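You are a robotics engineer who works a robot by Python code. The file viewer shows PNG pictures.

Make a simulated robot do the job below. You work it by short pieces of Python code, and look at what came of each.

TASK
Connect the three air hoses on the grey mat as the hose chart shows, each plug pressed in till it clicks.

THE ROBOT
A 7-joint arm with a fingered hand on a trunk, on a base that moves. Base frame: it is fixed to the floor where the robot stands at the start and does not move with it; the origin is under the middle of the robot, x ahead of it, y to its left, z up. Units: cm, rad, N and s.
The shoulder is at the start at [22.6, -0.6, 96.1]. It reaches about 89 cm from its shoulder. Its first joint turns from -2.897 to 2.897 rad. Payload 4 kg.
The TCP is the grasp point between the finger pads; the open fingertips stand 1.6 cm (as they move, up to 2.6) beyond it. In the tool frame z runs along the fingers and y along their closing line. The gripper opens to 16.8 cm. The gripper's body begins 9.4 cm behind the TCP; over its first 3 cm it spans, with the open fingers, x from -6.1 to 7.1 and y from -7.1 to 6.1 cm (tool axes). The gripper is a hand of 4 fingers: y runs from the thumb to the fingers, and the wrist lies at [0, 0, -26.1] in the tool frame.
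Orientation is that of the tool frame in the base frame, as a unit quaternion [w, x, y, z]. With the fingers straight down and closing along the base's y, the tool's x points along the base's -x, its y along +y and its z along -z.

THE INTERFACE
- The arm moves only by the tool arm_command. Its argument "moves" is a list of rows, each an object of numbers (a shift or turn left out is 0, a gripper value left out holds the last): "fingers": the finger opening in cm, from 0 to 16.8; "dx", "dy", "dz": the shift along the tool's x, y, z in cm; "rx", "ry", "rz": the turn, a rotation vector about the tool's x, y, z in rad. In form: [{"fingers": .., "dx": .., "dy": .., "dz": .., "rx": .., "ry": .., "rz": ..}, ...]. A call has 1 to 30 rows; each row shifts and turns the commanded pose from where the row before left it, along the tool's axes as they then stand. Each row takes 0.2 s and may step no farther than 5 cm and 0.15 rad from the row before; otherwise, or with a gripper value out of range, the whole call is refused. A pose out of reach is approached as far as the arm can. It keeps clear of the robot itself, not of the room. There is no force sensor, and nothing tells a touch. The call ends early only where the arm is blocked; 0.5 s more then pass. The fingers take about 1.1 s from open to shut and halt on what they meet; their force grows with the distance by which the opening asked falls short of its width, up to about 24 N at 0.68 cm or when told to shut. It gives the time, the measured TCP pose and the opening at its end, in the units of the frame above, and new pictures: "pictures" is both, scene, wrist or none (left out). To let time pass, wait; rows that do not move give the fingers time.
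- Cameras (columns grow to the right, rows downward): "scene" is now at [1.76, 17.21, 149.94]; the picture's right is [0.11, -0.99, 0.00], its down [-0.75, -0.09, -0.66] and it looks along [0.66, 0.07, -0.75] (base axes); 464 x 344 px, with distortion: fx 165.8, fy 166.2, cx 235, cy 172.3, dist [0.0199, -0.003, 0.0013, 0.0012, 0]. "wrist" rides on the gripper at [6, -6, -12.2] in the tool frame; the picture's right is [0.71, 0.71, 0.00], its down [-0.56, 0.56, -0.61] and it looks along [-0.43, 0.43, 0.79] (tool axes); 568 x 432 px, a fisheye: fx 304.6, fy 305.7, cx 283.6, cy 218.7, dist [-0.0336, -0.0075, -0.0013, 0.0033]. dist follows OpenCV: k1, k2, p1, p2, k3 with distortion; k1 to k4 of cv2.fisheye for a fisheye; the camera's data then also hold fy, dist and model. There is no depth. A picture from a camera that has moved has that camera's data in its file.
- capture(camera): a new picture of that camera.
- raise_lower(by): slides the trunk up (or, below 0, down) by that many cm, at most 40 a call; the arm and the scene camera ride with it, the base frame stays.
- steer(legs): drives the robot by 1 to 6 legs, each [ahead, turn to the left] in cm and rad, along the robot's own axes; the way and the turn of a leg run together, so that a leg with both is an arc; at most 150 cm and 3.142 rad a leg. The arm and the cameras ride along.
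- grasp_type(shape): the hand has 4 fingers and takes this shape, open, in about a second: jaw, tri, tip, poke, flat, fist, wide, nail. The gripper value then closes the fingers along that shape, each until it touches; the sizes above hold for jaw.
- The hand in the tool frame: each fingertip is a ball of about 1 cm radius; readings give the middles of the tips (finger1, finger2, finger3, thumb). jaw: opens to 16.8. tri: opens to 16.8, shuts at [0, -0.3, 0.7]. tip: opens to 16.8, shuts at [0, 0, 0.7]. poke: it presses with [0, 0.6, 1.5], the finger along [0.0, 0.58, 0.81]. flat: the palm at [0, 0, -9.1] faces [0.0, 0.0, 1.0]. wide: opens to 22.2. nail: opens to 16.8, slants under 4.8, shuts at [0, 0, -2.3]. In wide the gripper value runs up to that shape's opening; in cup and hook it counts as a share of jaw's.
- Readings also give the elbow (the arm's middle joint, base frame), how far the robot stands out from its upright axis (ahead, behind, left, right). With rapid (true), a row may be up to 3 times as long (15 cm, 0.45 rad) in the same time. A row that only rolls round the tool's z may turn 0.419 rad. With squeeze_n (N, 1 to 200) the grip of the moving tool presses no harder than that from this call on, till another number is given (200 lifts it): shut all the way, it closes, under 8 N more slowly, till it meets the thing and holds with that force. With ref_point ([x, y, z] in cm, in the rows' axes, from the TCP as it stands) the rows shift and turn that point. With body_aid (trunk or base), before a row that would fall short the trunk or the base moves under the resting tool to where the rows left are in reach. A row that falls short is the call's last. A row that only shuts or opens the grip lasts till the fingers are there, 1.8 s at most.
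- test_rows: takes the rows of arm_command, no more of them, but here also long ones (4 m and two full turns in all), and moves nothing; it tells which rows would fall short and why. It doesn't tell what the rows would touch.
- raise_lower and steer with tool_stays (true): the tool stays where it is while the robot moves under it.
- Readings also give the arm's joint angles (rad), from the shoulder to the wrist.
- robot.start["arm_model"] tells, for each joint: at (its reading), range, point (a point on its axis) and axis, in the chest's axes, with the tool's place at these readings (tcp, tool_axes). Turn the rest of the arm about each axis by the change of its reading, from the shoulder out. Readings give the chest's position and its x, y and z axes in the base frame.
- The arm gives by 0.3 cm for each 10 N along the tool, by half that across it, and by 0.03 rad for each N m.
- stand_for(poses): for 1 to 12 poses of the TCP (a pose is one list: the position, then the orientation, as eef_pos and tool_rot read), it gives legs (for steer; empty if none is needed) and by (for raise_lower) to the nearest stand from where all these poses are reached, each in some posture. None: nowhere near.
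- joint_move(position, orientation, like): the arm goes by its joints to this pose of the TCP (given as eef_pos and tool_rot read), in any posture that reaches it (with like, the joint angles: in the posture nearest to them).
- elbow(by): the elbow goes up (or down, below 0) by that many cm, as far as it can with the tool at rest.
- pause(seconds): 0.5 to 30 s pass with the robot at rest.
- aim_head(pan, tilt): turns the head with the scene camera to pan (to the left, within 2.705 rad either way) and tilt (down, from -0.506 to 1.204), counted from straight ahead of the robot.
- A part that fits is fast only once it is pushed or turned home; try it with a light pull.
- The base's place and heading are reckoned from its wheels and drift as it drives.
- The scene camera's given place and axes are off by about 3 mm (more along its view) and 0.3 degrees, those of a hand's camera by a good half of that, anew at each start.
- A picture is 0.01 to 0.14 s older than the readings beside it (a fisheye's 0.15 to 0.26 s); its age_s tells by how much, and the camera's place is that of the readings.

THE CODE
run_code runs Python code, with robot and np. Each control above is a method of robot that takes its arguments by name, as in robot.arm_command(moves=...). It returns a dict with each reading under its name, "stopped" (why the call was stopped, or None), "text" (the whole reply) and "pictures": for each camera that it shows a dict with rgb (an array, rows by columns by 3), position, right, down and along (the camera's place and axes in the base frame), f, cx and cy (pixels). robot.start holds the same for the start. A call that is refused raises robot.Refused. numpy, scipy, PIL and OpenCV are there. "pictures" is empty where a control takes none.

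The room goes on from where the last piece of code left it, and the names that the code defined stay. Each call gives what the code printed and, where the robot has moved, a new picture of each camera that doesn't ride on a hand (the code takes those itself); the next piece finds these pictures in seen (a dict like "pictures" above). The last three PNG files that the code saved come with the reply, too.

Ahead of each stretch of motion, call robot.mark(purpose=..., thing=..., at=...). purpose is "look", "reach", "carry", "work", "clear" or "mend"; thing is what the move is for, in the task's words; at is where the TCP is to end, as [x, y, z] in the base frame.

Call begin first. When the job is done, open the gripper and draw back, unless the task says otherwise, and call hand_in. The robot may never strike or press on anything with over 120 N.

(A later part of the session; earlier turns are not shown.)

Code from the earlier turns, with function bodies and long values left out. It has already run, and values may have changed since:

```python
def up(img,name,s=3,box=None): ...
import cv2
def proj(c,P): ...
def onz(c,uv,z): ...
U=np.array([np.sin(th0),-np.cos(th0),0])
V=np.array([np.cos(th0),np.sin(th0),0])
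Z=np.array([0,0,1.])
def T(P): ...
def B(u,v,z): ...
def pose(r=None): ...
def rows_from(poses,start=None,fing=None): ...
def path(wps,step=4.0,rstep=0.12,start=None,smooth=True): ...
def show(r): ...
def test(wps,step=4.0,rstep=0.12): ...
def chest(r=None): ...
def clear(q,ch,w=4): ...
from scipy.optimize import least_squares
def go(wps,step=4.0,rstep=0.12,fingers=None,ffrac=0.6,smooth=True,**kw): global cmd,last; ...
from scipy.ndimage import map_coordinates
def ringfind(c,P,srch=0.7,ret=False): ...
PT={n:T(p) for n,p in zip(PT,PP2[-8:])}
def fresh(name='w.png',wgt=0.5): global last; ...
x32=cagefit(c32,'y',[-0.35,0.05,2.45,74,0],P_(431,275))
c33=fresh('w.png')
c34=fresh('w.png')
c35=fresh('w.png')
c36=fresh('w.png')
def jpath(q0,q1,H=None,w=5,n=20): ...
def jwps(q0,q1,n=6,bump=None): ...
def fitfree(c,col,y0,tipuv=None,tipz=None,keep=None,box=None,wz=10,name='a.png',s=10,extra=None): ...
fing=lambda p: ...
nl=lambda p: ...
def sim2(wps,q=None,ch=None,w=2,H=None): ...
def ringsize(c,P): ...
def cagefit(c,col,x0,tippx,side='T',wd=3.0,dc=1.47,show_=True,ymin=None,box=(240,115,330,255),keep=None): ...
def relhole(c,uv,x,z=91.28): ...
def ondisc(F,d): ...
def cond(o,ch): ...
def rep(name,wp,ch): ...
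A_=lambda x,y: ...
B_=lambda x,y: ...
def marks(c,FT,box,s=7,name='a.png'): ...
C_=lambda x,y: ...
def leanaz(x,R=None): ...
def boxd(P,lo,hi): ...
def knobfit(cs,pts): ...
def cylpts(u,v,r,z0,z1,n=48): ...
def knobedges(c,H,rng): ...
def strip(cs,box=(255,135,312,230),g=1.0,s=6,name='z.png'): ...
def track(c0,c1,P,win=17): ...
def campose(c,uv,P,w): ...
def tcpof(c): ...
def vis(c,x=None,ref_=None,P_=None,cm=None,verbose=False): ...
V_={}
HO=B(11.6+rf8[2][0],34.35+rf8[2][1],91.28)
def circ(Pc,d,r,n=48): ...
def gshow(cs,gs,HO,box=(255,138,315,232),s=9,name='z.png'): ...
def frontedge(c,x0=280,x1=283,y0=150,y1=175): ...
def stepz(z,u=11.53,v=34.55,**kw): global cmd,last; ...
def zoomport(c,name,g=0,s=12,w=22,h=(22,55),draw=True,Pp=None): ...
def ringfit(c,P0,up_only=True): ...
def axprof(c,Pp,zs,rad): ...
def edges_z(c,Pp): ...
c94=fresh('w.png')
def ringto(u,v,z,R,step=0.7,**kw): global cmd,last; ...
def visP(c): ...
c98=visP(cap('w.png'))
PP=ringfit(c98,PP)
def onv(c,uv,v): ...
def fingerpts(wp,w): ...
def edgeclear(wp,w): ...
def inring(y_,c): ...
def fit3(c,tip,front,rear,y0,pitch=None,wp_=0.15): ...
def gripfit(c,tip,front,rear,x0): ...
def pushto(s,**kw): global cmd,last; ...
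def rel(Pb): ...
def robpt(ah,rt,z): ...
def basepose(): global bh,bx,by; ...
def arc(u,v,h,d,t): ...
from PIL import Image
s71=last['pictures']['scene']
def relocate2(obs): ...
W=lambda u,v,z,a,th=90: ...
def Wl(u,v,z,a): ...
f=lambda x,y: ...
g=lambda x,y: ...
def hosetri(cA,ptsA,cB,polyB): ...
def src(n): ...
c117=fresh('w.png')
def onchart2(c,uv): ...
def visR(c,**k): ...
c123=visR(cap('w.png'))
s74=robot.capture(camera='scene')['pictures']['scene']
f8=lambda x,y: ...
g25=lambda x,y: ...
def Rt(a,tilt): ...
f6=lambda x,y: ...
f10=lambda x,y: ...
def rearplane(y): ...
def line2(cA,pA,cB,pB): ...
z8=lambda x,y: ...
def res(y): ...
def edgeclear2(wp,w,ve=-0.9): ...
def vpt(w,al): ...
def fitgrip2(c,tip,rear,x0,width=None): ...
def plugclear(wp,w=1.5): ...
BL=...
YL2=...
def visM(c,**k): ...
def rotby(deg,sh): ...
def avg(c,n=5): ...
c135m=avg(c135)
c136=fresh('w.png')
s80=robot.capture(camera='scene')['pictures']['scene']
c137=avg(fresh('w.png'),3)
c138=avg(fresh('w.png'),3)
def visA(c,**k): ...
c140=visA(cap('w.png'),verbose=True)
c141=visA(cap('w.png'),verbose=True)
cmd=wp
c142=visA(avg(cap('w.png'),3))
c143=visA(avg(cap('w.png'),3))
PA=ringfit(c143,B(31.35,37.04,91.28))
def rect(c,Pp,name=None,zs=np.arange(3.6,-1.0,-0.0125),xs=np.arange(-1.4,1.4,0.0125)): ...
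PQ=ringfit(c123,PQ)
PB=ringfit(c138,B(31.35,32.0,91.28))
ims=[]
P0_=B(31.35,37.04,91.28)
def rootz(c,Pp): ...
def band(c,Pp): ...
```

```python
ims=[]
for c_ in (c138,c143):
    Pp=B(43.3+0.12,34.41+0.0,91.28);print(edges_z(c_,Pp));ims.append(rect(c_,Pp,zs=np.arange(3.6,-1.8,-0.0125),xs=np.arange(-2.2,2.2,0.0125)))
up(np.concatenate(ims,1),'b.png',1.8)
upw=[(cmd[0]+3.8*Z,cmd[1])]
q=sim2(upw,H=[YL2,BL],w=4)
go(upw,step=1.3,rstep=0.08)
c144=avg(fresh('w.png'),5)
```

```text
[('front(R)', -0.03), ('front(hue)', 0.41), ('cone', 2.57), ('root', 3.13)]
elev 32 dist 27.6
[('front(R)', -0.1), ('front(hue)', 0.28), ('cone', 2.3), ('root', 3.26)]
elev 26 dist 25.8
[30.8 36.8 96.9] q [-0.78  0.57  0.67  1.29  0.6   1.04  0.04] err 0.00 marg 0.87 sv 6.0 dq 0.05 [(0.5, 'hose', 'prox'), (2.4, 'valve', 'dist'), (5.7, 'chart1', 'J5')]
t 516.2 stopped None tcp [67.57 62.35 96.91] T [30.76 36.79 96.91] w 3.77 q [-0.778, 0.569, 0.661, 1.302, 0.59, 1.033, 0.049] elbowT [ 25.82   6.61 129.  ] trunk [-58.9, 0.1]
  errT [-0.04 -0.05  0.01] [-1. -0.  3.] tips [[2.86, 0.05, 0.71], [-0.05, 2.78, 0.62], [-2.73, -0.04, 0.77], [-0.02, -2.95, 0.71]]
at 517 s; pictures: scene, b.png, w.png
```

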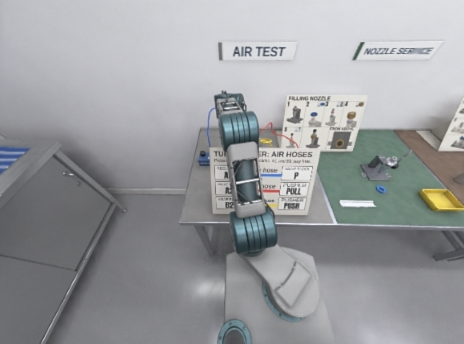

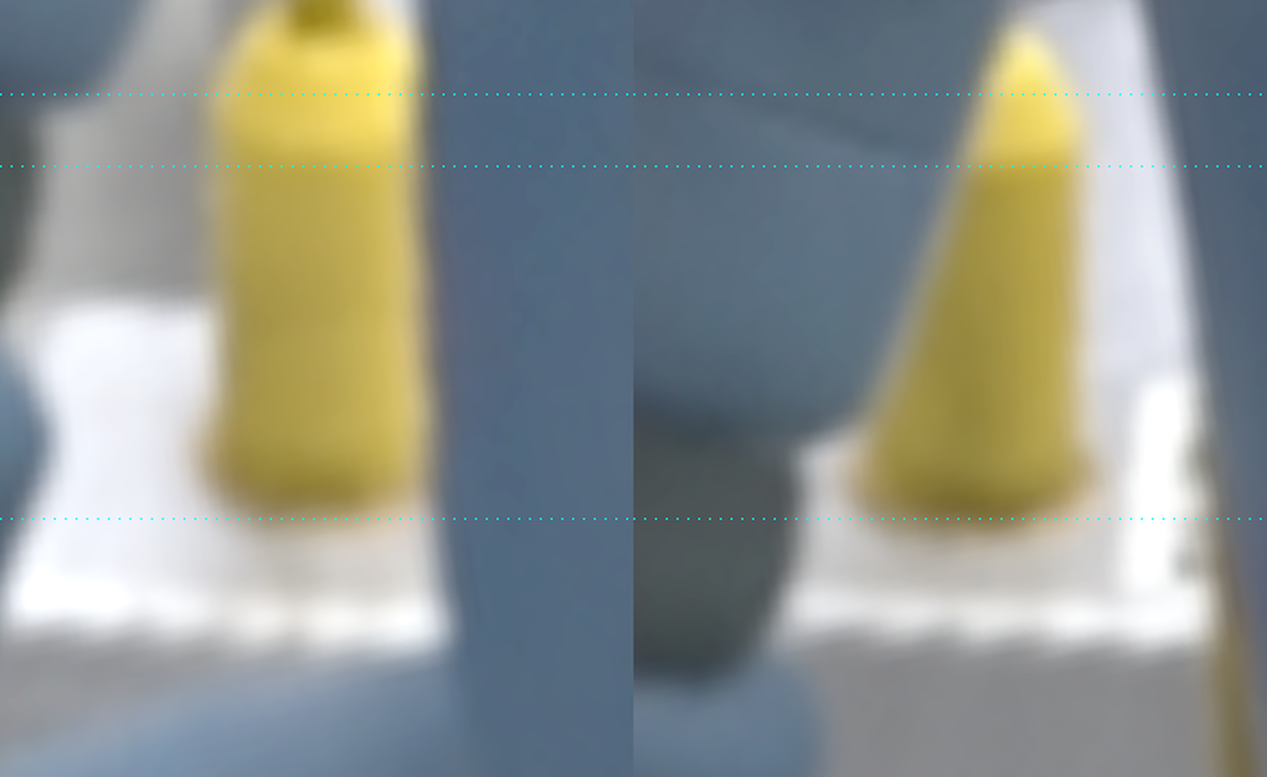

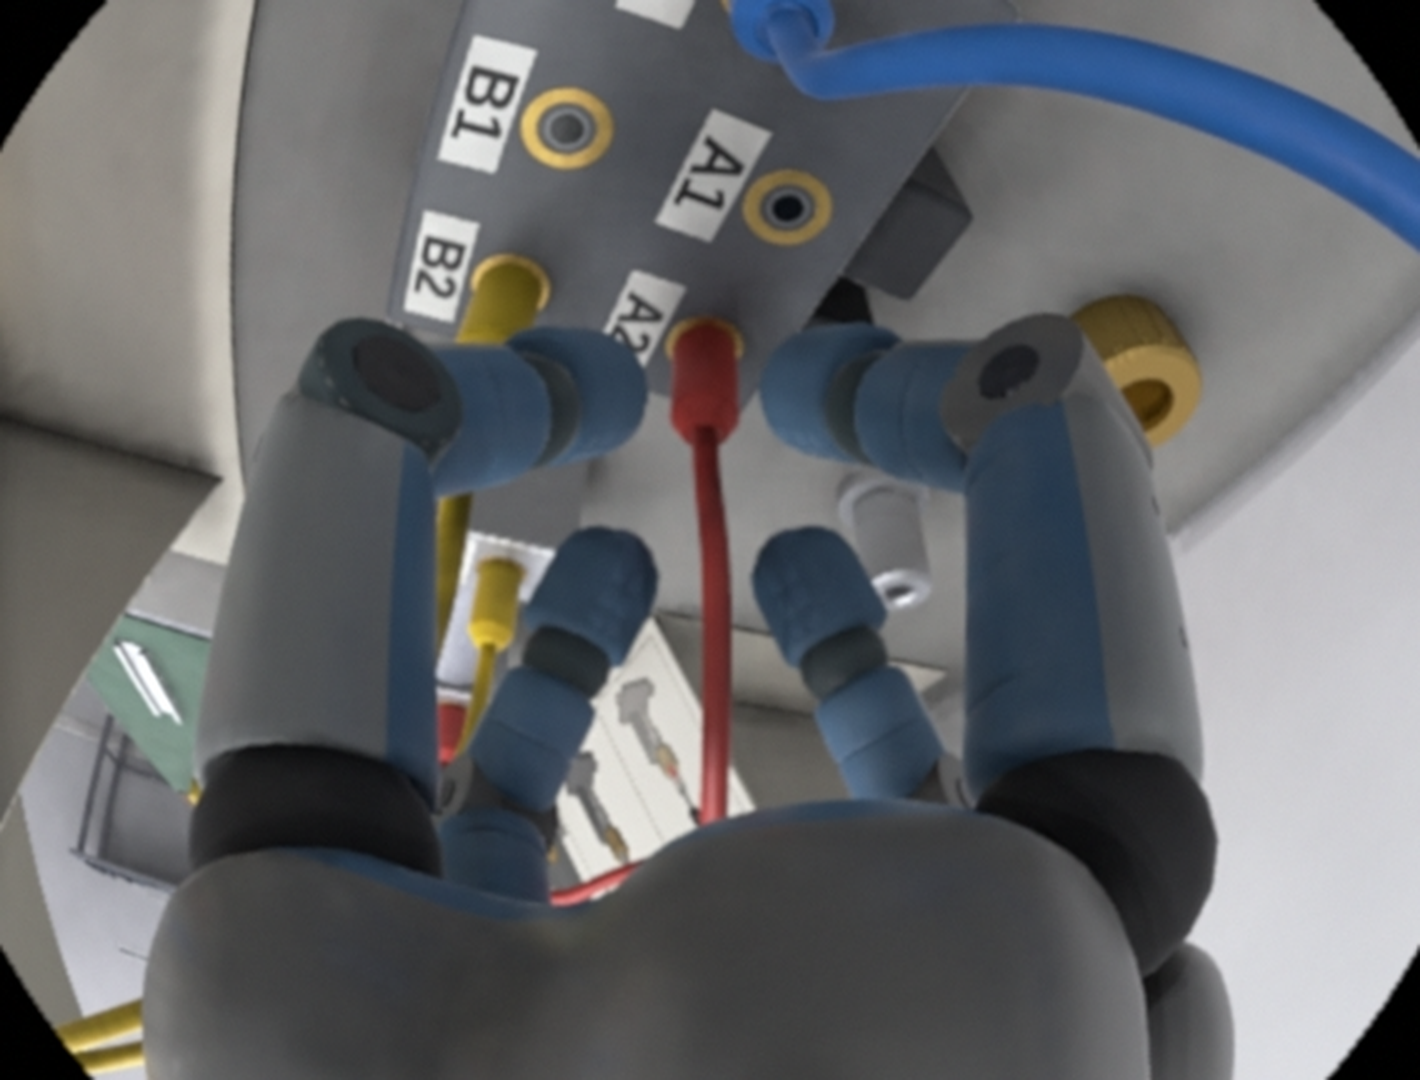

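```python
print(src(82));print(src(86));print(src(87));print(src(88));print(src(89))
def topview(c,Pp,z=91.28,W=3.2,res=60,Ux=None,Vx=None):
    Ux=U if Ux is None else Ux;Vx=V if Vx is None else Vx
    xs=np.arange(-W,W,1/res);XX,YY=np.meshgrid(xs,-xs);uv=proj(c,Pp+XX.reshape(-1,1)*Ux+YY.reshape(-1,1)*Vx).astype(np.float32).reshape(len(xs),len(xs),2)
    im=cv2.remap(c['rgb'],uv[...,0],uv[...,1],cv2.INTER_CUBIC).astype(float);im=(255*np.clip(im/np.percentile(im,99.5),0,1)**0.8).astype(np.uint8)
    for t in (-2,0,2): im[::5,int((t+W)*res)]=(255,0,255);im[int((t+W)*res),::5]=(255,0,255)
    return im
Pq=onz(c117,ringfind(c117,B(57.28,34.4,91.28),0.8)[0],91.28)
up(np.concatenate([topview(c117,Pq),topview(c144,B(43.42,34.41,91.28)),topview(c135m,B(43.1,34.41,91.28))],1),'b.png',1.3)
```

```text
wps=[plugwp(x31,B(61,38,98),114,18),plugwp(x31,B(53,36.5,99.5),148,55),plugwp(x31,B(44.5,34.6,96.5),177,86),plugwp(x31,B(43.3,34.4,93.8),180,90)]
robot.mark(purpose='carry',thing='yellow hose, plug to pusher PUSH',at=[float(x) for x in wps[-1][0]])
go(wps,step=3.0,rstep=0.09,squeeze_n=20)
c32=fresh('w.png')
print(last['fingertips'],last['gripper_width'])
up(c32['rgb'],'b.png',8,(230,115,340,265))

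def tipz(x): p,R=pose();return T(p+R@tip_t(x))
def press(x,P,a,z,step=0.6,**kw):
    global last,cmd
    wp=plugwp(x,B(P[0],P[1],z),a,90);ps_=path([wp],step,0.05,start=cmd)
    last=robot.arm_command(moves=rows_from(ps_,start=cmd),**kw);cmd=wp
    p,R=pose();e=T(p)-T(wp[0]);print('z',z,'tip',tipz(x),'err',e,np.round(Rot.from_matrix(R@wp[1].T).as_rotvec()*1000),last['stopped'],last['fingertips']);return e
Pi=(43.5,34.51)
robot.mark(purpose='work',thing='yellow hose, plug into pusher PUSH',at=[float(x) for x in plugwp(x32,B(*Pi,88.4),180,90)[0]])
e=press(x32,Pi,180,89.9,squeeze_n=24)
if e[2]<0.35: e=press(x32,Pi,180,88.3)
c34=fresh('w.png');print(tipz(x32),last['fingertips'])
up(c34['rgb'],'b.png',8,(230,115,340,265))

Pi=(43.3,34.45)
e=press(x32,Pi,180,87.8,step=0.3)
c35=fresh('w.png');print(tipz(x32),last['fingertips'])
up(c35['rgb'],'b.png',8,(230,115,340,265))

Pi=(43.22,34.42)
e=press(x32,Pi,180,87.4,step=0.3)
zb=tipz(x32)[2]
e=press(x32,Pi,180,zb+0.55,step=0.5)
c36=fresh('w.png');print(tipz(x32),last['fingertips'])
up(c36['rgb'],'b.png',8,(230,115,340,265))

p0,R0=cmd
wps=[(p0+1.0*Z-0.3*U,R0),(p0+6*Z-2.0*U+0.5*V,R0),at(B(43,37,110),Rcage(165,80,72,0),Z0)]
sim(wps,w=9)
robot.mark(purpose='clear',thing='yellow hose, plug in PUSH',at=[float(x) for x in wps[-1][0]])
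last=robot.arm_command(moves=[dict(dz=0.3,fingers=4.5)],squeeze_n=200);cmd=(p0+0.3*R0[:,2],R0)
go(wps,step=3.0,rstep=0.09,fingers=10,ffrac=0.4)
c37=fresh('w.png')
at 517 s; pictures: b.png
```

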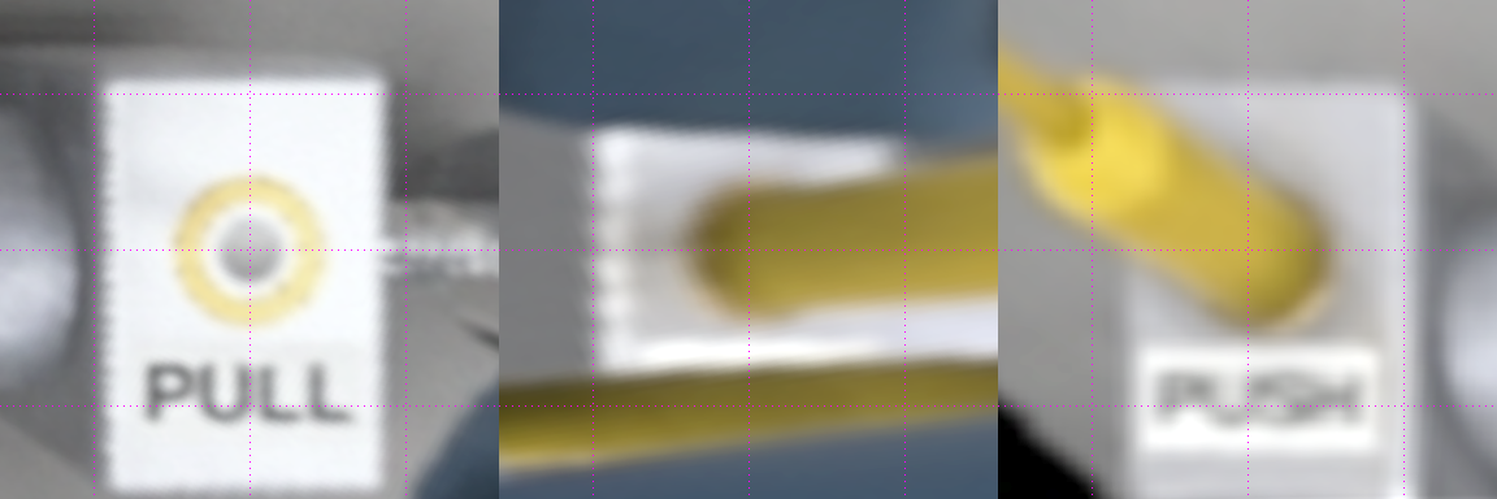

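```python
up(np.concatenate([np.concatenate([c33['rgb'],c34['rgb']],1),np.concatenate([c35['rgb'],c36['rgb']],1)],0),'b.png',1.4)
strip([c33,c34,c35,c36],box=(258,125,308,240),s=7)
for c_ in (c33,c34,c35,c36): print(np.round(tcpof(c_)[0],2))
print(x32)
```

```text
[69.5  47.46 96.77]
[69.53 47.44 93.78]
[69.48 47.59 93.29]
[69.47 47.66 93.95]
[-0.35  0.09  2.44 76.34  0.25]
at 517 s; pictures: b.png, z.png
```

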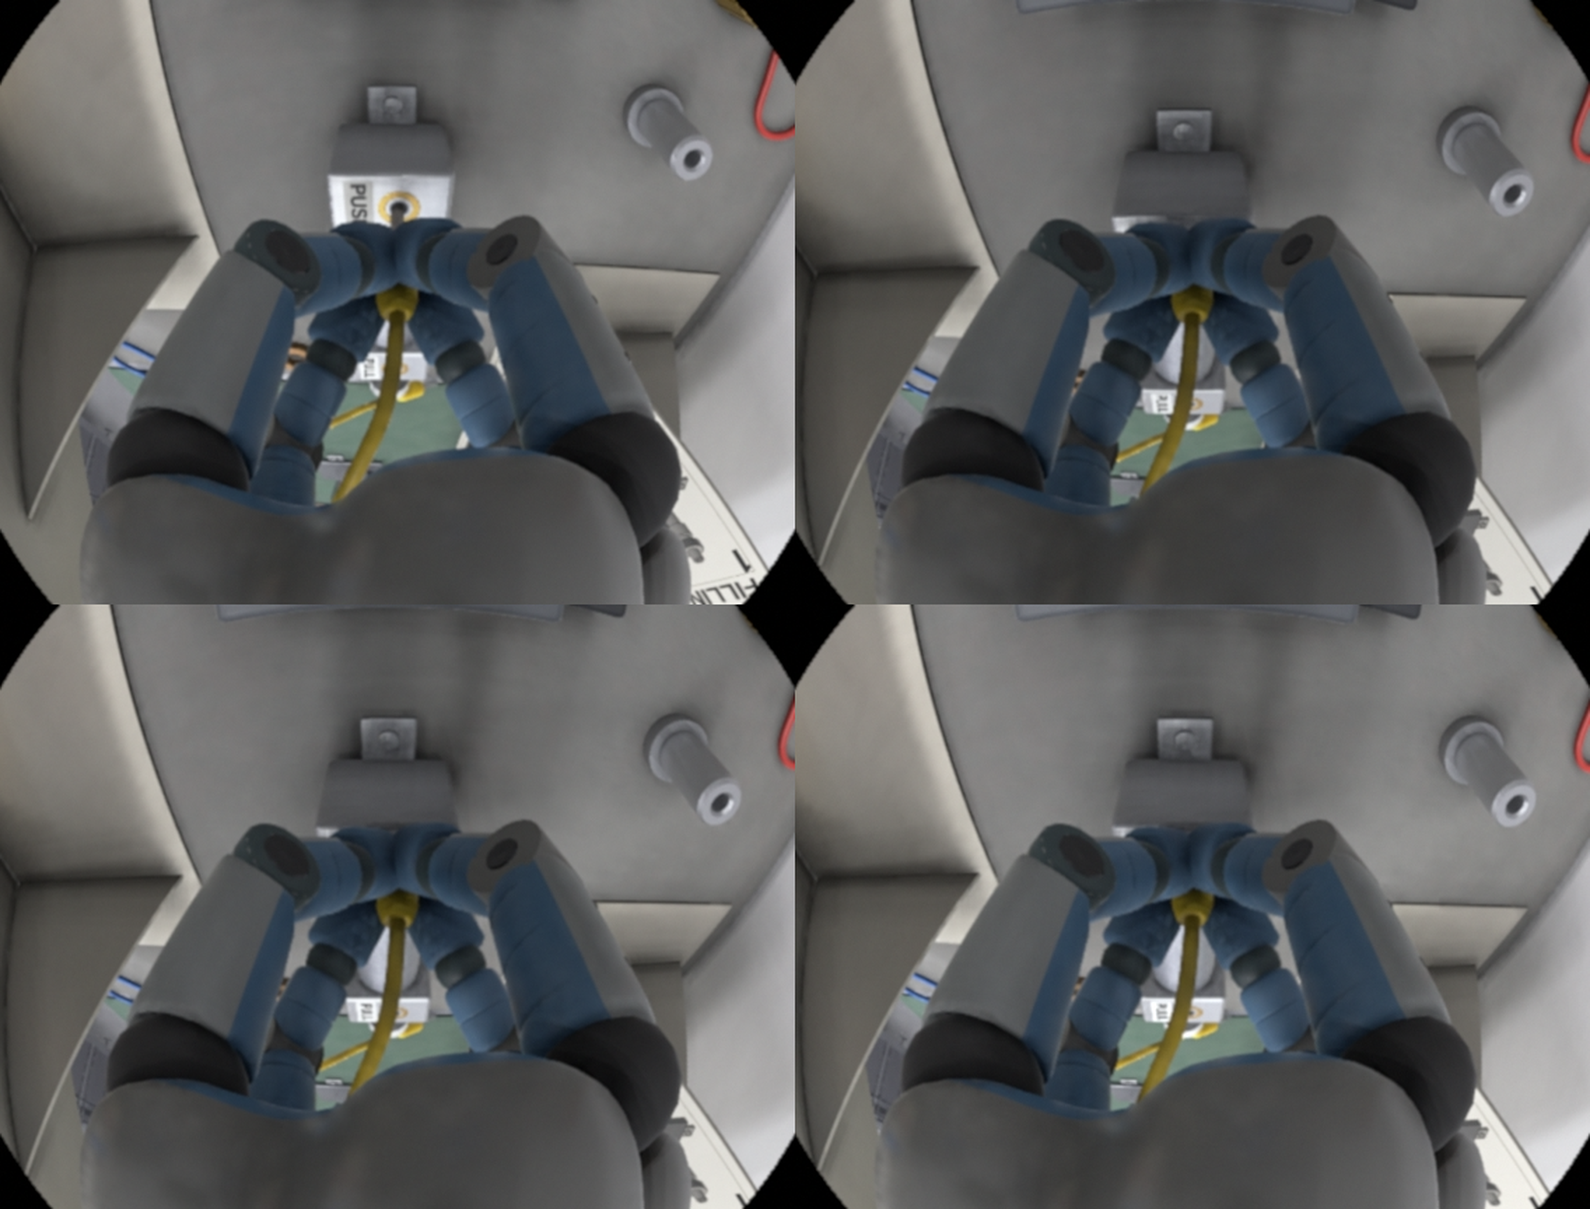

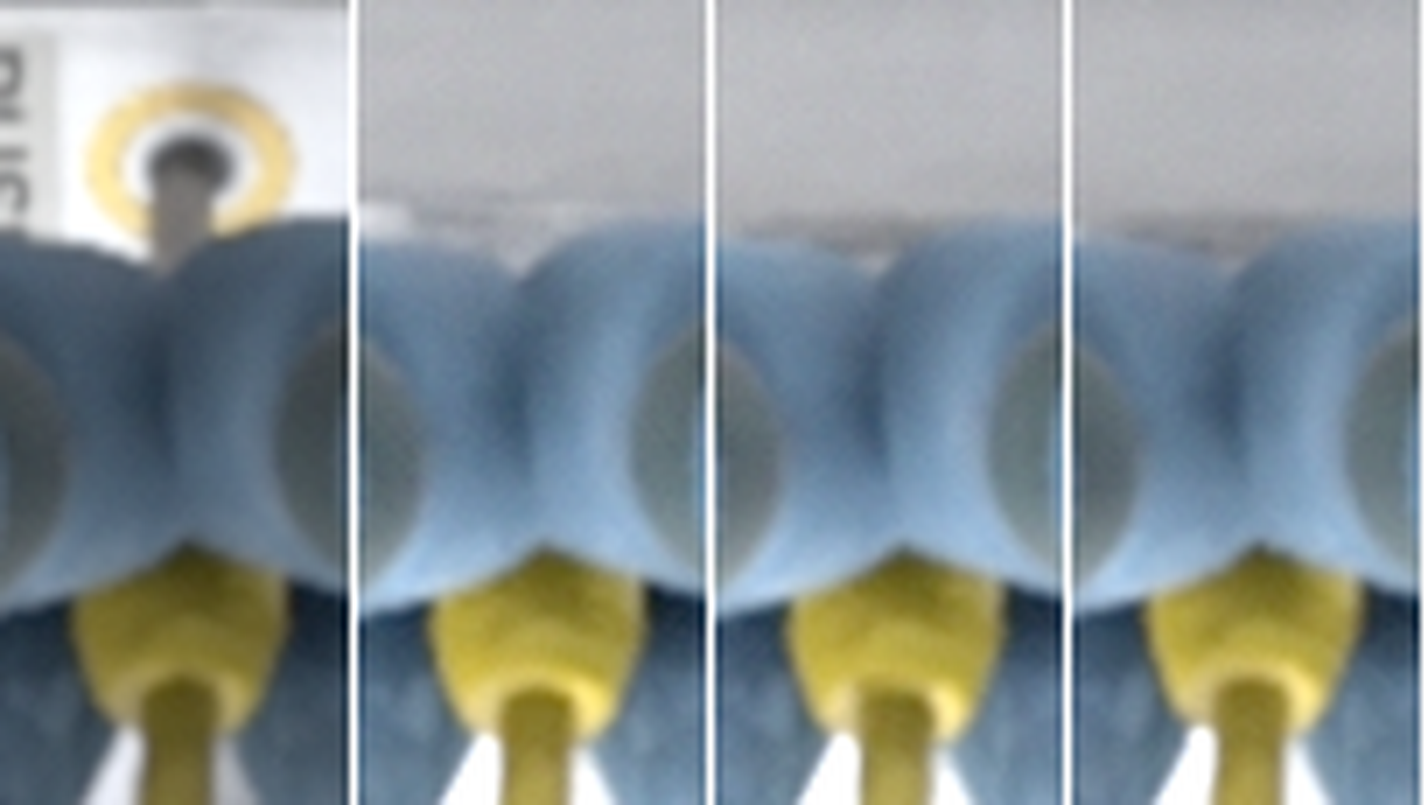

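```python
fe=[((280,74),87.0,1.0),((493,113),91.2,1.2),((138,169),86.8,0.9),((23,178),86.8,1.0),((513,197),86.7,1.2),((264,263),91.28,1.2),((466,78),87,1.3),((547,88),86.8,1.6),((484,243),86.7,1.5),((238,127),91.28,0.5),((322,127),91.28,0.5)]
PfY=[(onz(c33,np.array(p,float),z),r) for p,z,r in fe]
ringpx=np.array([258+192/7-.5,125+163/7-.5]);PY=onz(c33,ringpx,91.28)
def rooty(c,Pp):
    zs=np.arange(2.3,4.2,0.01);a=axprof(c,Pp,zs,0.27);gr=-np.gradient(a[:,0]+a[:,1]);m=(zs>2.75)&(zs<3.75);w=np.maximum(gr*m-0.4*(gr*m).max(),0);return round(float(w@zs/w.sum()),3)
VV={}
for nm,c_ in (('88.3',c34),('87.8',c35),('pull',c36)):
    wpc_=tcpof(c_);c2=vis(c_,x32,c33,PfY,cm=wpc_,verbose=True);VV[nm]=c2;print(nm,'root',rooty(c2,PY))
# finer: pull against the pressed picture
PfY2=[(onz(VV['87.8'],proj(VV['87.8'],p),p[2]),r) for p,r in PfY[:9]]
c2=vis(c36,x32,VV['87.8'],PfY2,cm=tcpof(VV['87.8']),verbose=True);print('pull root',rooty(c2,PY))
print('block edge to ring',np.linalg.norm(onz(c33,np.array([ringpx[0],124.6]),91.28)-PY))
```

```text
[0.27 0.3  0.   0.55 0.19 0.   0.65 0.29 0.15 0.65 0.  ] [0.26 0.05 0.01 0.22 0.01 0.7  0.04 0.02 0.15 0.1  1.51]
8 res 0.17 tip [45.97 32.59 88.87] cmd [46.05 32.46 88.63] diff [-0.08  0.12  0.23] rot [-1. -0. -0.]
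88.3 root 3.406
[0.   0.22 0.37 0.23 0.19 0.   0.16 0.53 0.36 0.   0.  ] [0.15 0.05 0.01 0.17 0.02 0.69 0.05 0.03 0.15 0.55 2.19]
7 res 0.12 tip [45.89 32.51 88.57] cmd [45.91 32.49 88.15] diff [-0.02  0.01  0.43] rot [ 2. -3.  0.]
87.8 root 3.08
[0.   0.15 0.21 0.2  0.1  0.   0.16 0.   0.09 0.   0.  ] [0.35 0.04 0.01 0.22 0.04 0.7  0.05 0.04 0.17 0.51 2.12]
6 res 0.05 tip [45.82 32.45 88.7 ] cmd [45.82 32.49 88.81] diff [-0.   -0.03 -0.11] rot [2. 1. 2.]
pull root 3.064
[0.35 0.21 0.2  0.09 0.44 0.62 0.14 0.   0.4 ] [0.22 0.01 0.01 0.19 0.02 0.11 0.01 1.25 0.03]
8 res 0.18 tip [45.82 32.49 88.68] cmd [45.89 32.51 88.57] diff [-0.07 -0.02  0.1 ] rot [-0. 12.  2.]
pull root 3.026
block edge to ring 1.788648406727088
at 517 s; pictures: none, as the robot has not moved
```

```python
def prof_u(c,Pc,dv,us,z=91.28):
    g=c['rgb'].astype(float).mean(2);o=[]
    for v_ in dv:
        uv=proj(c,Pc+us[:,None]*U+v_*V);o.append(map_coordinates(g,[uv[:,1],uv[:,0]],order=3))
    return np.mean(o,0)
def edge_u(c,Pc,dv,lo,hi,sg):
    us=np.arange(lo,hi,0.01);p=prof_u(c,Pc,dv,us);gr=sg*np.gradient(p);w=np.maximum(gr-0.4*gr.max(),0);return float(w@us/w.sum())
def conez(c,Pp,ch):
    zs=np.arange(1.8,3.2,0.01);a=axprof(c,Pp,zs,0.76);gr=np.gradient(a[:,ch].sum(1));m=(zs>2.1)&(zs<2.85);w=np.maximum(gr*m-0.4*(gr*m).max(),0);return round(float(w@zs/w.sum()),3)
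Pc=B(43.42,34.41,91.28)
for nm,c_,dv in (('c144',c144,np.linspace(-1.2,1.0,12)),('c138',c138,np.linspace(-0.5,1.5,12)),('c143',c143,np.linspace(-1.2,0.8,12))):
    e=edge_u(c_,Pc,dv,-2.7,-1.3,1);P_=Pc+(e+1.85)*U;print(nm,'edge %.2f'%e,'root',rooty(c_,P_),'cone',conez(c_,P_,[0,1]))
print('far edge',edge_u(c144,Pc,np.linspace(1.15,1.35,4),1.2,2.4,-1),edge_u(c138,Pc,np.linspace(1.3,2.0,6),1.2,2.6,-1))
Pq=ringfit(c136,B(57.28,34.4,91.28));e=edge_u(c136,Pq,np.linspace(-1.2,1.2,12),-2.7,-1.3,1);e2=edge_u(c136,Pq,np.linspace(1.4,2.0,6),1.2,2.6,-1);print('PULL c136 edge %.2f %.2f'%(e,e2),rootz(c136,Pq),conez(c136,Pq,[0]),rootz(c136,Pq+(e+1.85)*U),conez(c136,Pq+(e+1.85)*U,[0]))
Pq=onz(c117,ringfind(c117,B(57.28,34.4,91.28),0.8)[0],91.28);print('PULL empty',edge_u(c117,Pq,np.linspace(-1.2,1.2,12),-2.7,-1.3,1),edge_u(c117,Pq,np.linspace(1.2,2.0,6),1.2,2.6,-1))
e=edge_u(c33,PY,np.linspace(-1.2,1.2,12),-2.7,-1.3,1);print('PUSH empty',e)
Pb_=ringfit(c137,B(31.2,32.1,91.28));print('B2',rooty(c137,Pb_),conez(c137,Pb_,[0,1]))
Pa_=ringfit(c144,B(31.3,37.1,91.28));print('A2',rootz(c144,Pa_),conez(c144,Pa_,[0]));band(c144,Pa_)
ims=[rect(c144,Pc,zs=np.arange(4.2,-1.8,-0.0125),xs=np.arange(-2.2,2.2,0.0125)),rect(c136,ringfit(c136,B(57.28,34.4,91.28)),zs=np.arange(4.2,-1.8,-0.0125),xs=np.arange(-2.2,2.2,0.0125))]
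up(np.concatenate(ims,1),'b.png',1.8)
```

```text
c144 edge -1.95 root 3.174 cone 2.613
c138 edge -1.97 root 3.181 cone 2.643
c143 edge -2.16 root 2.921 cone 2.502
far edge 1.8026313529243652 1.7598701351604797
PULL c136 edge -1.99 1.63 2.966 2.392 3.125 2.557
PULL empty -1.8622907116215723 1.711997991096682
PUSH empty -1.7622600653578522
B2 2.94 2.502
A2 2.966 2.397
[[0.72 0.7  0.7  0.7  0.7  0.72]
 [1.03 1.04 1.04 1.04 1.04 1.01]] mean width 0.327
elev 32 dist 27.7
elev 52 dist 33.7
at 517 s; pictures: b.png
```

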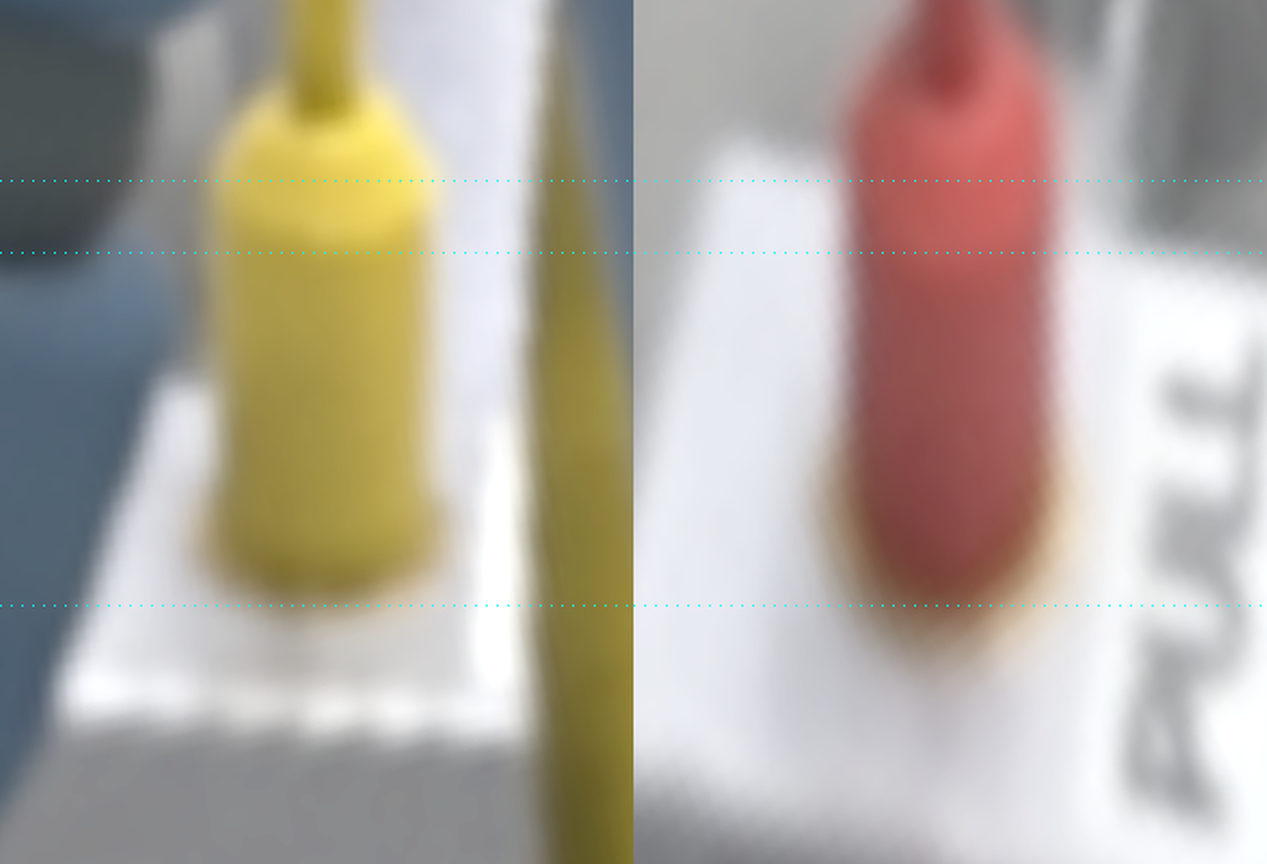

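```python
RA=[(31.22,37.14,94),(31.5,37.3,99),(33.5,38.5,104),(38,40,108),(44,41,111),(46,36,107),(52,35,103),(57,34.6,99)]
for w2,w3,w4 in (((29.5,35.5,110.5,222,22),(29.5,31,117.5,252,32),(33,14,121,262,48)),((29.5,35.5,110.5,222,24),(29.5,30,118,252,40),(34,10,120,262,50))):
    out=[(B(30.3,36.5,103),Rt(207,18))]+[(B(*w[:3]),Rt(*w[3:])) for w in (w2,w3,w4)]
    q=sim2(out,H=[YL2,BL,RA],w=6);test(out);print()
```

```text
[ 30.3  36.5 103. ] q [-0.69  0.4   0.61  1.19  0.86  1.16 -0.21] err 0.02 marg 0.60 sv 3.4 dq 0.08 [(0.6, 'hose', 'prox'), (4.7, 'valve', 'dist'), (7.3, 'chart1', 'J5')]
[ 29.5  35.5 110.5] q [-0.61  0.21  0.48  1.13  1.16  1.17 -0.69] err 0.01 marg 0.31 sv 1.7 dq 0.11 [(1.9, 'hose', 'prox'), (6.6, 'chart1', 'prox'), (10.7, 'valve', 'dist')]
[ 29.5  31.  117.5] q [-0.68  0.35 -0.08  1.68  0.63  0.99 -0.75] err 0.01 marg 0.37 sv 2.2 dq 0.09 [(5.3, 'chart1', 'prox'), (5.7, 'hose', 'dist'), (11.6, 'table', 'link1')]
[ 33.  14. 121.] q [-0.88  0.48 -0.93  2.28  0.68  0.92 -0.97] err 0.00 marg 0.28 sv 7.0 dq 0.10 [(4.4, 'chart1', 'dist'), (8.0, 'hose', 'dist'), (12.0, 'table', 'link1')]
14 every row is in reach
fingertips at the last pose, as now bent (base frame): [[46.4, 52.6, 119.1], [48.9, 53.2, 122.1], [50.1, 49.5, 122.0], [47.5, 48.6, 119.0]]

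[ 30.3  36.5 103. ] q [-0.69  0.4   0.61  1.19  0.86  1.16 -0.21] err 0.02 marg 0.60 sv 3.4 dq 0.08 [(0.6, 'hose', 'prox'), (4.7, 'valve', 'dist'), (7.3, 'chart1', 'J5')]
[ 29.5  35.5 110.5] q [-0.65  0.25  0.46  1.18  1.11  1.13 -0.64] err 0.01 marg 0.35 sv 2.3 dq 0.09 [(1.9, 'hose', 'dist'), (6.4, 'chart1', 'cam'), (10.7, 'valve', 'dist')]
[ 29.5  30.  118. ] q [-0.77  0.4  -0.19  1.85  0.63  0.8  -0.7 ] err 0.01 marg 0.41 sv 2.9 dq 0.10 [(4.5, 'chart1', 'prox'), (5.8, 'hose', 'dist'), (11.9, 'table', 'link1')]
[ 34.  10. 120.] q [-0.96  0.58 -1.11  2.38  0.71  0.94 -1.04] err 0.00 marg 0.19 sv 7.0 dq 0.09 [(3.9, 'chart1', 'dist'), (8.2, 'hose', 'dist'), (12.6, 'table', 'link1')]
15 every row is in reach
fingertips at the last pose, as now bent (base frame): [[43.2, 50.1, 118.0], [45.7, 50.7, 121.2], [46.8, 46.9, 121.1], [44.4, 46.1, 118.0]]
at 517 s; pictures: scene
```

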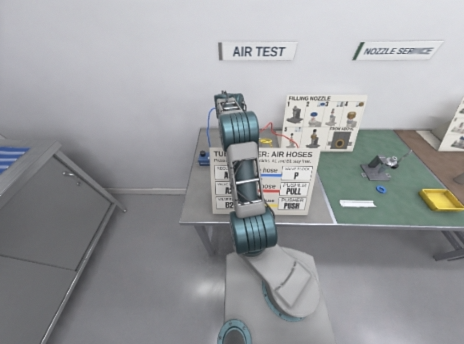

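```python
for W_ in (((29.6,36.3,102.5,214,21),(28,34.8,109,242,28),(28.5,32,117,260,33)),((29.3,36.2,102.5,216,23),(27.5,35,109,245,32),(28,32.5,116.5,262,35))):
    out=[(B(*w[:3]),Rt(*w[3:])) for w in W_]
    q=sim2(out,H=[YL2,BL,RA],w=5.5);print()
```

```text
[ 29.6  36.3 102.5] q [-0.78  0.49  0.55  1.31  0.75  1.05 -0.21] err 0.01 marg 0.71 sv 5.0 dq 0.07 [(0.6, 'hose', 'prox'), (4.6, 'valve', 'dist'), (6.1, 'chart1', 'cam')]
[ 28.   34.8 109. ] q [-0.85  0.58  0.23  1.58  0.54  0.89 -0.52] err 0.02 marg 0.72 sv 5.2 dq 0.04 [(2.0, 'chart1', 'cam'), (2.1, 'hose', 'dist'), (9.7, 'valve', 'dist')]
[ 28.5  32.  117. ] q [-0.81  0.63 -0.06  1.69  0.33  0.94 -0.75] err 0.02 marg 0.88 sv 7.6 dq 0.05 [(2.5, 'chart1', 'cam'), (5.2, 'hose', 'dist'), (12.9, 'table', 'link1')]

[ 29.3  36.2 102.5] q [-0.8   0.5   0.54  1.35  0.75  1.   -0.22] err 0.01 marg 0.71 sv 5.5 dq 0.07 [(0.6, 'hose', 'prox'), (4.6, 'valve', 'dist'), (5.5, 'chart1', 'cam')]
[ 27.5  35.  109. ] q [-0.89  0.6   0.2   1.66  0.52  0.78 -0.52] err 0.01 marg 0.73 sv 5.7 dq 0.04 [(0.9, 'chart1', 'cam'), (2.1, 'hose', 'dist'), (9.6, 'valve', 'dist')]
[ 28.   32.5 116.5] q [-0.82  0.66 -0.07  1.74  0.28  0.87 -0.74] err 0.02 marg 0.83 sv 8.3 dq 0.05 [(1.4, 'chart1', 'cam'), (5.1, 'hose', 'dist'), (13.0, 'table', 'link1')]
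at 517 s; pictures: none, as the robot has not moved
```

```python
W_=((29.8,36.5,102.5,213,21),(28.3,36.2,109,238,27),(28.5,34,118,256,31))
out=[(B(*w[:3]),Rt(*w[3:])) for w in W_]
q=sim2(out,H=[YL2,BL,RA],w=5.5)
ok=min(x[0] for x in clear(q,chest(),5.5))>3
if ok:
    robot.mark(purpose='clear',thing='the three connected air hoses',at=[float(v) for v in out[-1][0]])
    ps_=path(out,2.2,0.1,start=cmd);n=len(ps_);fg=[None,None]+[min(6.0,3.8+0.45*(i+1)) for i in range(n-2)]
    last=robot.arm_command(moves=rows_from(ps_,start=cmd,fing=fg));cmd=out[-1];show(last);print(last['fingertips'])
    c145=avg(fresh('w.png'),4);s82=robot.capture(camera='scene')['pictures']['scene'];up(s82['rgb'],'s.png',6,(180,40,360,190))
```

```text
[ 29.8  36.5 102.5] q [-0.76  0.47  0.56  1.29  0.78  1.06 -0.22] err 0.02 marg 0.69 sv 4.8 dq 0.09 [(0.6, 'hose', 'prox'), (4.8, 'valve', 'dist'), (6.5, 'chart1', 'cam')]
[ 28.3  36.2 109. ] q [-0.81  0.52  0.31  1.47  0.63  0.95 -0.52] err 0.02 marg 0.70 sv 4.9 dq 0.04 [(1.9, 'hose', 'dist'), (3.5, 'chart1', 'cam'), (9.8, 'valve', 'dist')]
[ 28.5  34.  118. ] q [-0.78  0.54  0.06  1.5   0.49  1.04 -0.8 ] err 0.01 marg 0.85 sv 5.8 dq 0.05 [(3.8, 'chart1', 'cam'), (5.1, 'hose', 'dist'), (12.6, 'table', 'link1')]
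t 519.8 stopped None tcp [ 64.06  63.21 118.05] T [ 28.53  33.95 118.05] w 5.83 q [-0.787, 0.562, 0.066, 1.491, 0.485, 1.044, -0.798] elbowT [ 28.39  -6.87 136.56] trunk [-58.9, 0.1]
[[3.95, -0.01, 0.68], [0.03, 3.92, 0.67], [-3.98, 0.05, 0.66], [-0.02, -3.95, 0.64]]
at 520 s; pictures: scene, w.png, s.png
```

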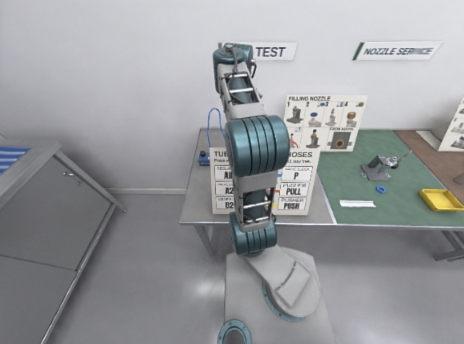

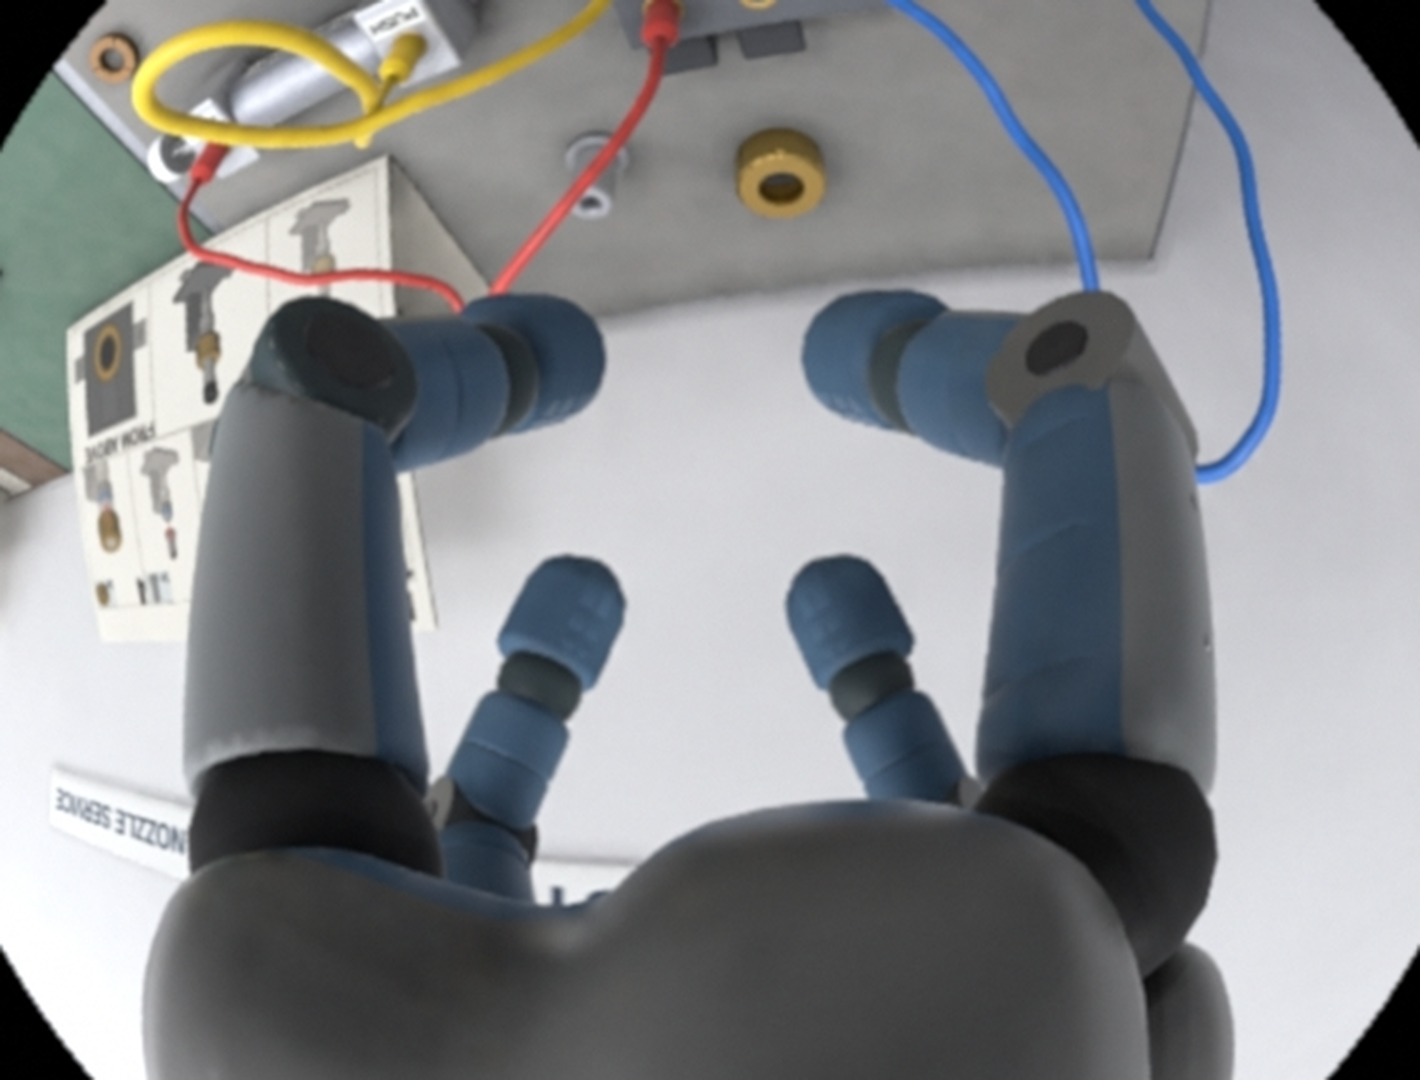

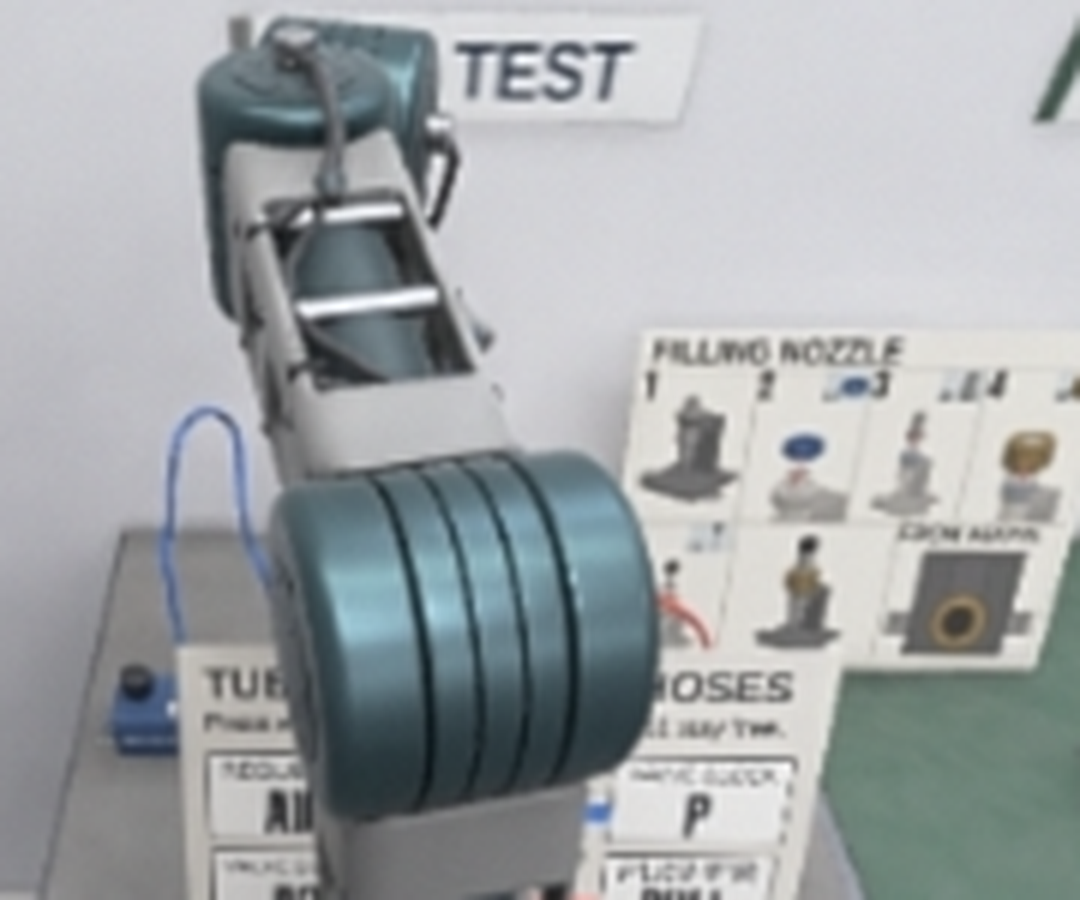

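```python
for nm,px,z,was in (('washer',(113,58),87.0,(63.35,25.27)),('nozzle foot',(597,153),86.7,(38.6,48.7)),('nozzle top',(591,202),91.16,(38.6,48.7)),('brass nut',(782,184),89.3,(28.3,51.1)),('chart2 corner',(388,157),86.6,(51.4,43.2))):
    print(nm,T(onz(c145,g25(*px),z))[:2],was)
print('chart1 top-left',np.abs(s82['rgb'][145:215,203:218].astype(int)-s71['rgb'][145:215,203:218]).mean())
ims=[zoomport(c145,nm,s=10,w=22,h=(0,34) if nm=='A2' else (14,20),draw=False) for nm in ('PUSH','PULL')]
Image.fromarray(np.concatenate(ims,1)).save('b.png')
Y=hosetri(c145,[g25(*p) for p in [(600,5),(520,62),(430,98),(340,130),(230,138),(145,105),(175,50),(250,30),(330,55)]],s80,[(240,147),(252,141),(258,139),(262,139.5),(266,139),(271,141),(270,146)]) if False else None
print(last['fingertips'],last['gripper_width'],T(pose()[0]))
```

```text
washer [63.36 25.39] (63.35, 25.27)
nozzle foot [38.96 48.12] (38.6, 48.7)
nozzle top [38.96 48.32] (38.6, 48.7)
brass nut [28.29 51.37] (28.3, 51.1)
chart2 corner [51.65 43.34] (51.4, 43.2)
chart1 top-left 14.952698412698412
[[3.95, -0.01, 0.68], [0.03, 3.92, 0.67], [-3.98, 0.05, 0.66], [-0.02, -3.95, 0.64]] 5.83 [ 28.53  33.93 118.05]
at 520 s; pictures: b.png
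```

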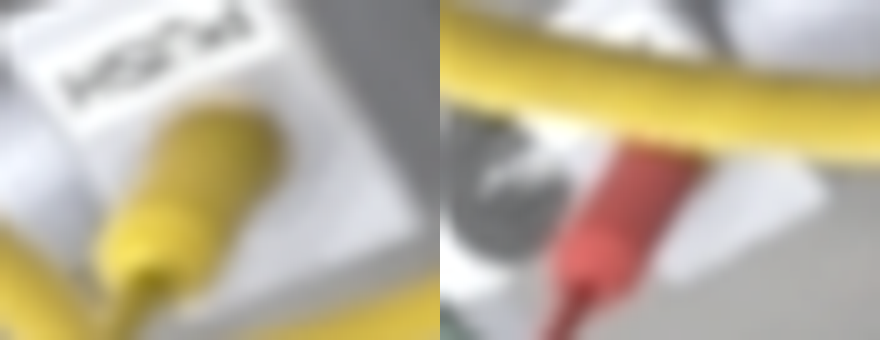

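```python
def shift(a,b,box):
    ga=cv2.cvtColor(a['rgb'],cv2.COLOR_RGB2GRAY).astype(np.float32);gb=cv2.cvtColor(b['rgb'],cv2.COLOR_RGB2GRAY).astype(np.float32)
    YY,XX=np.mgrid[box[1]:box[3],box[0]:box[2]];t=ga[YY,XX];t=(t-t.mean())/t.std()
    def f(d):
        v=map_coordinates(gb,[YY+d[1],XX+d[0]],order=1);return ((v-v.mean())/v.std()-t).ravel()
    return np.round(least_squares(f,[0.01,0.01],diff_step=None,jac=lambda d:np.array([(f(d+h)-f(d-h))/0.4 for h in np.eye(2)*.2]).T).x,2)
print('chart1',shift(s71,s82,(211,150,226,212)),'table corner',shift(s71,s82,(174,205,205,230)),'chart2',shift(s71,s82,(290,92,345,110)),'regulator',shift(s71,s82,(196,148,208,168)))
print('rail',shift(s74,s82,(343,196,380,212)),'blue ring',shift(s74,s82,(372,182,390,197)))
print(s71['position'],s82['position'],s71['rgb'][145:215,203:218].mean(),s82['rgb'][145:215,203:218].mean())
```

```text
chart1 [-0.02  0.04] table corner [-0.09  0.07] chart2 [-0.13  0.17] regulator [0.01 0.02]
rail [0.07 0.11] blue ring [-0.11  0.07]
[  6.12  40.56 155.95] [  6.09  40.55 156.06] 157.5273015873016 142.6031746031746
at 520 s; pictures: none, as the robot has not moved
```

Request:
hand_in()

```text
Handed in.
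```

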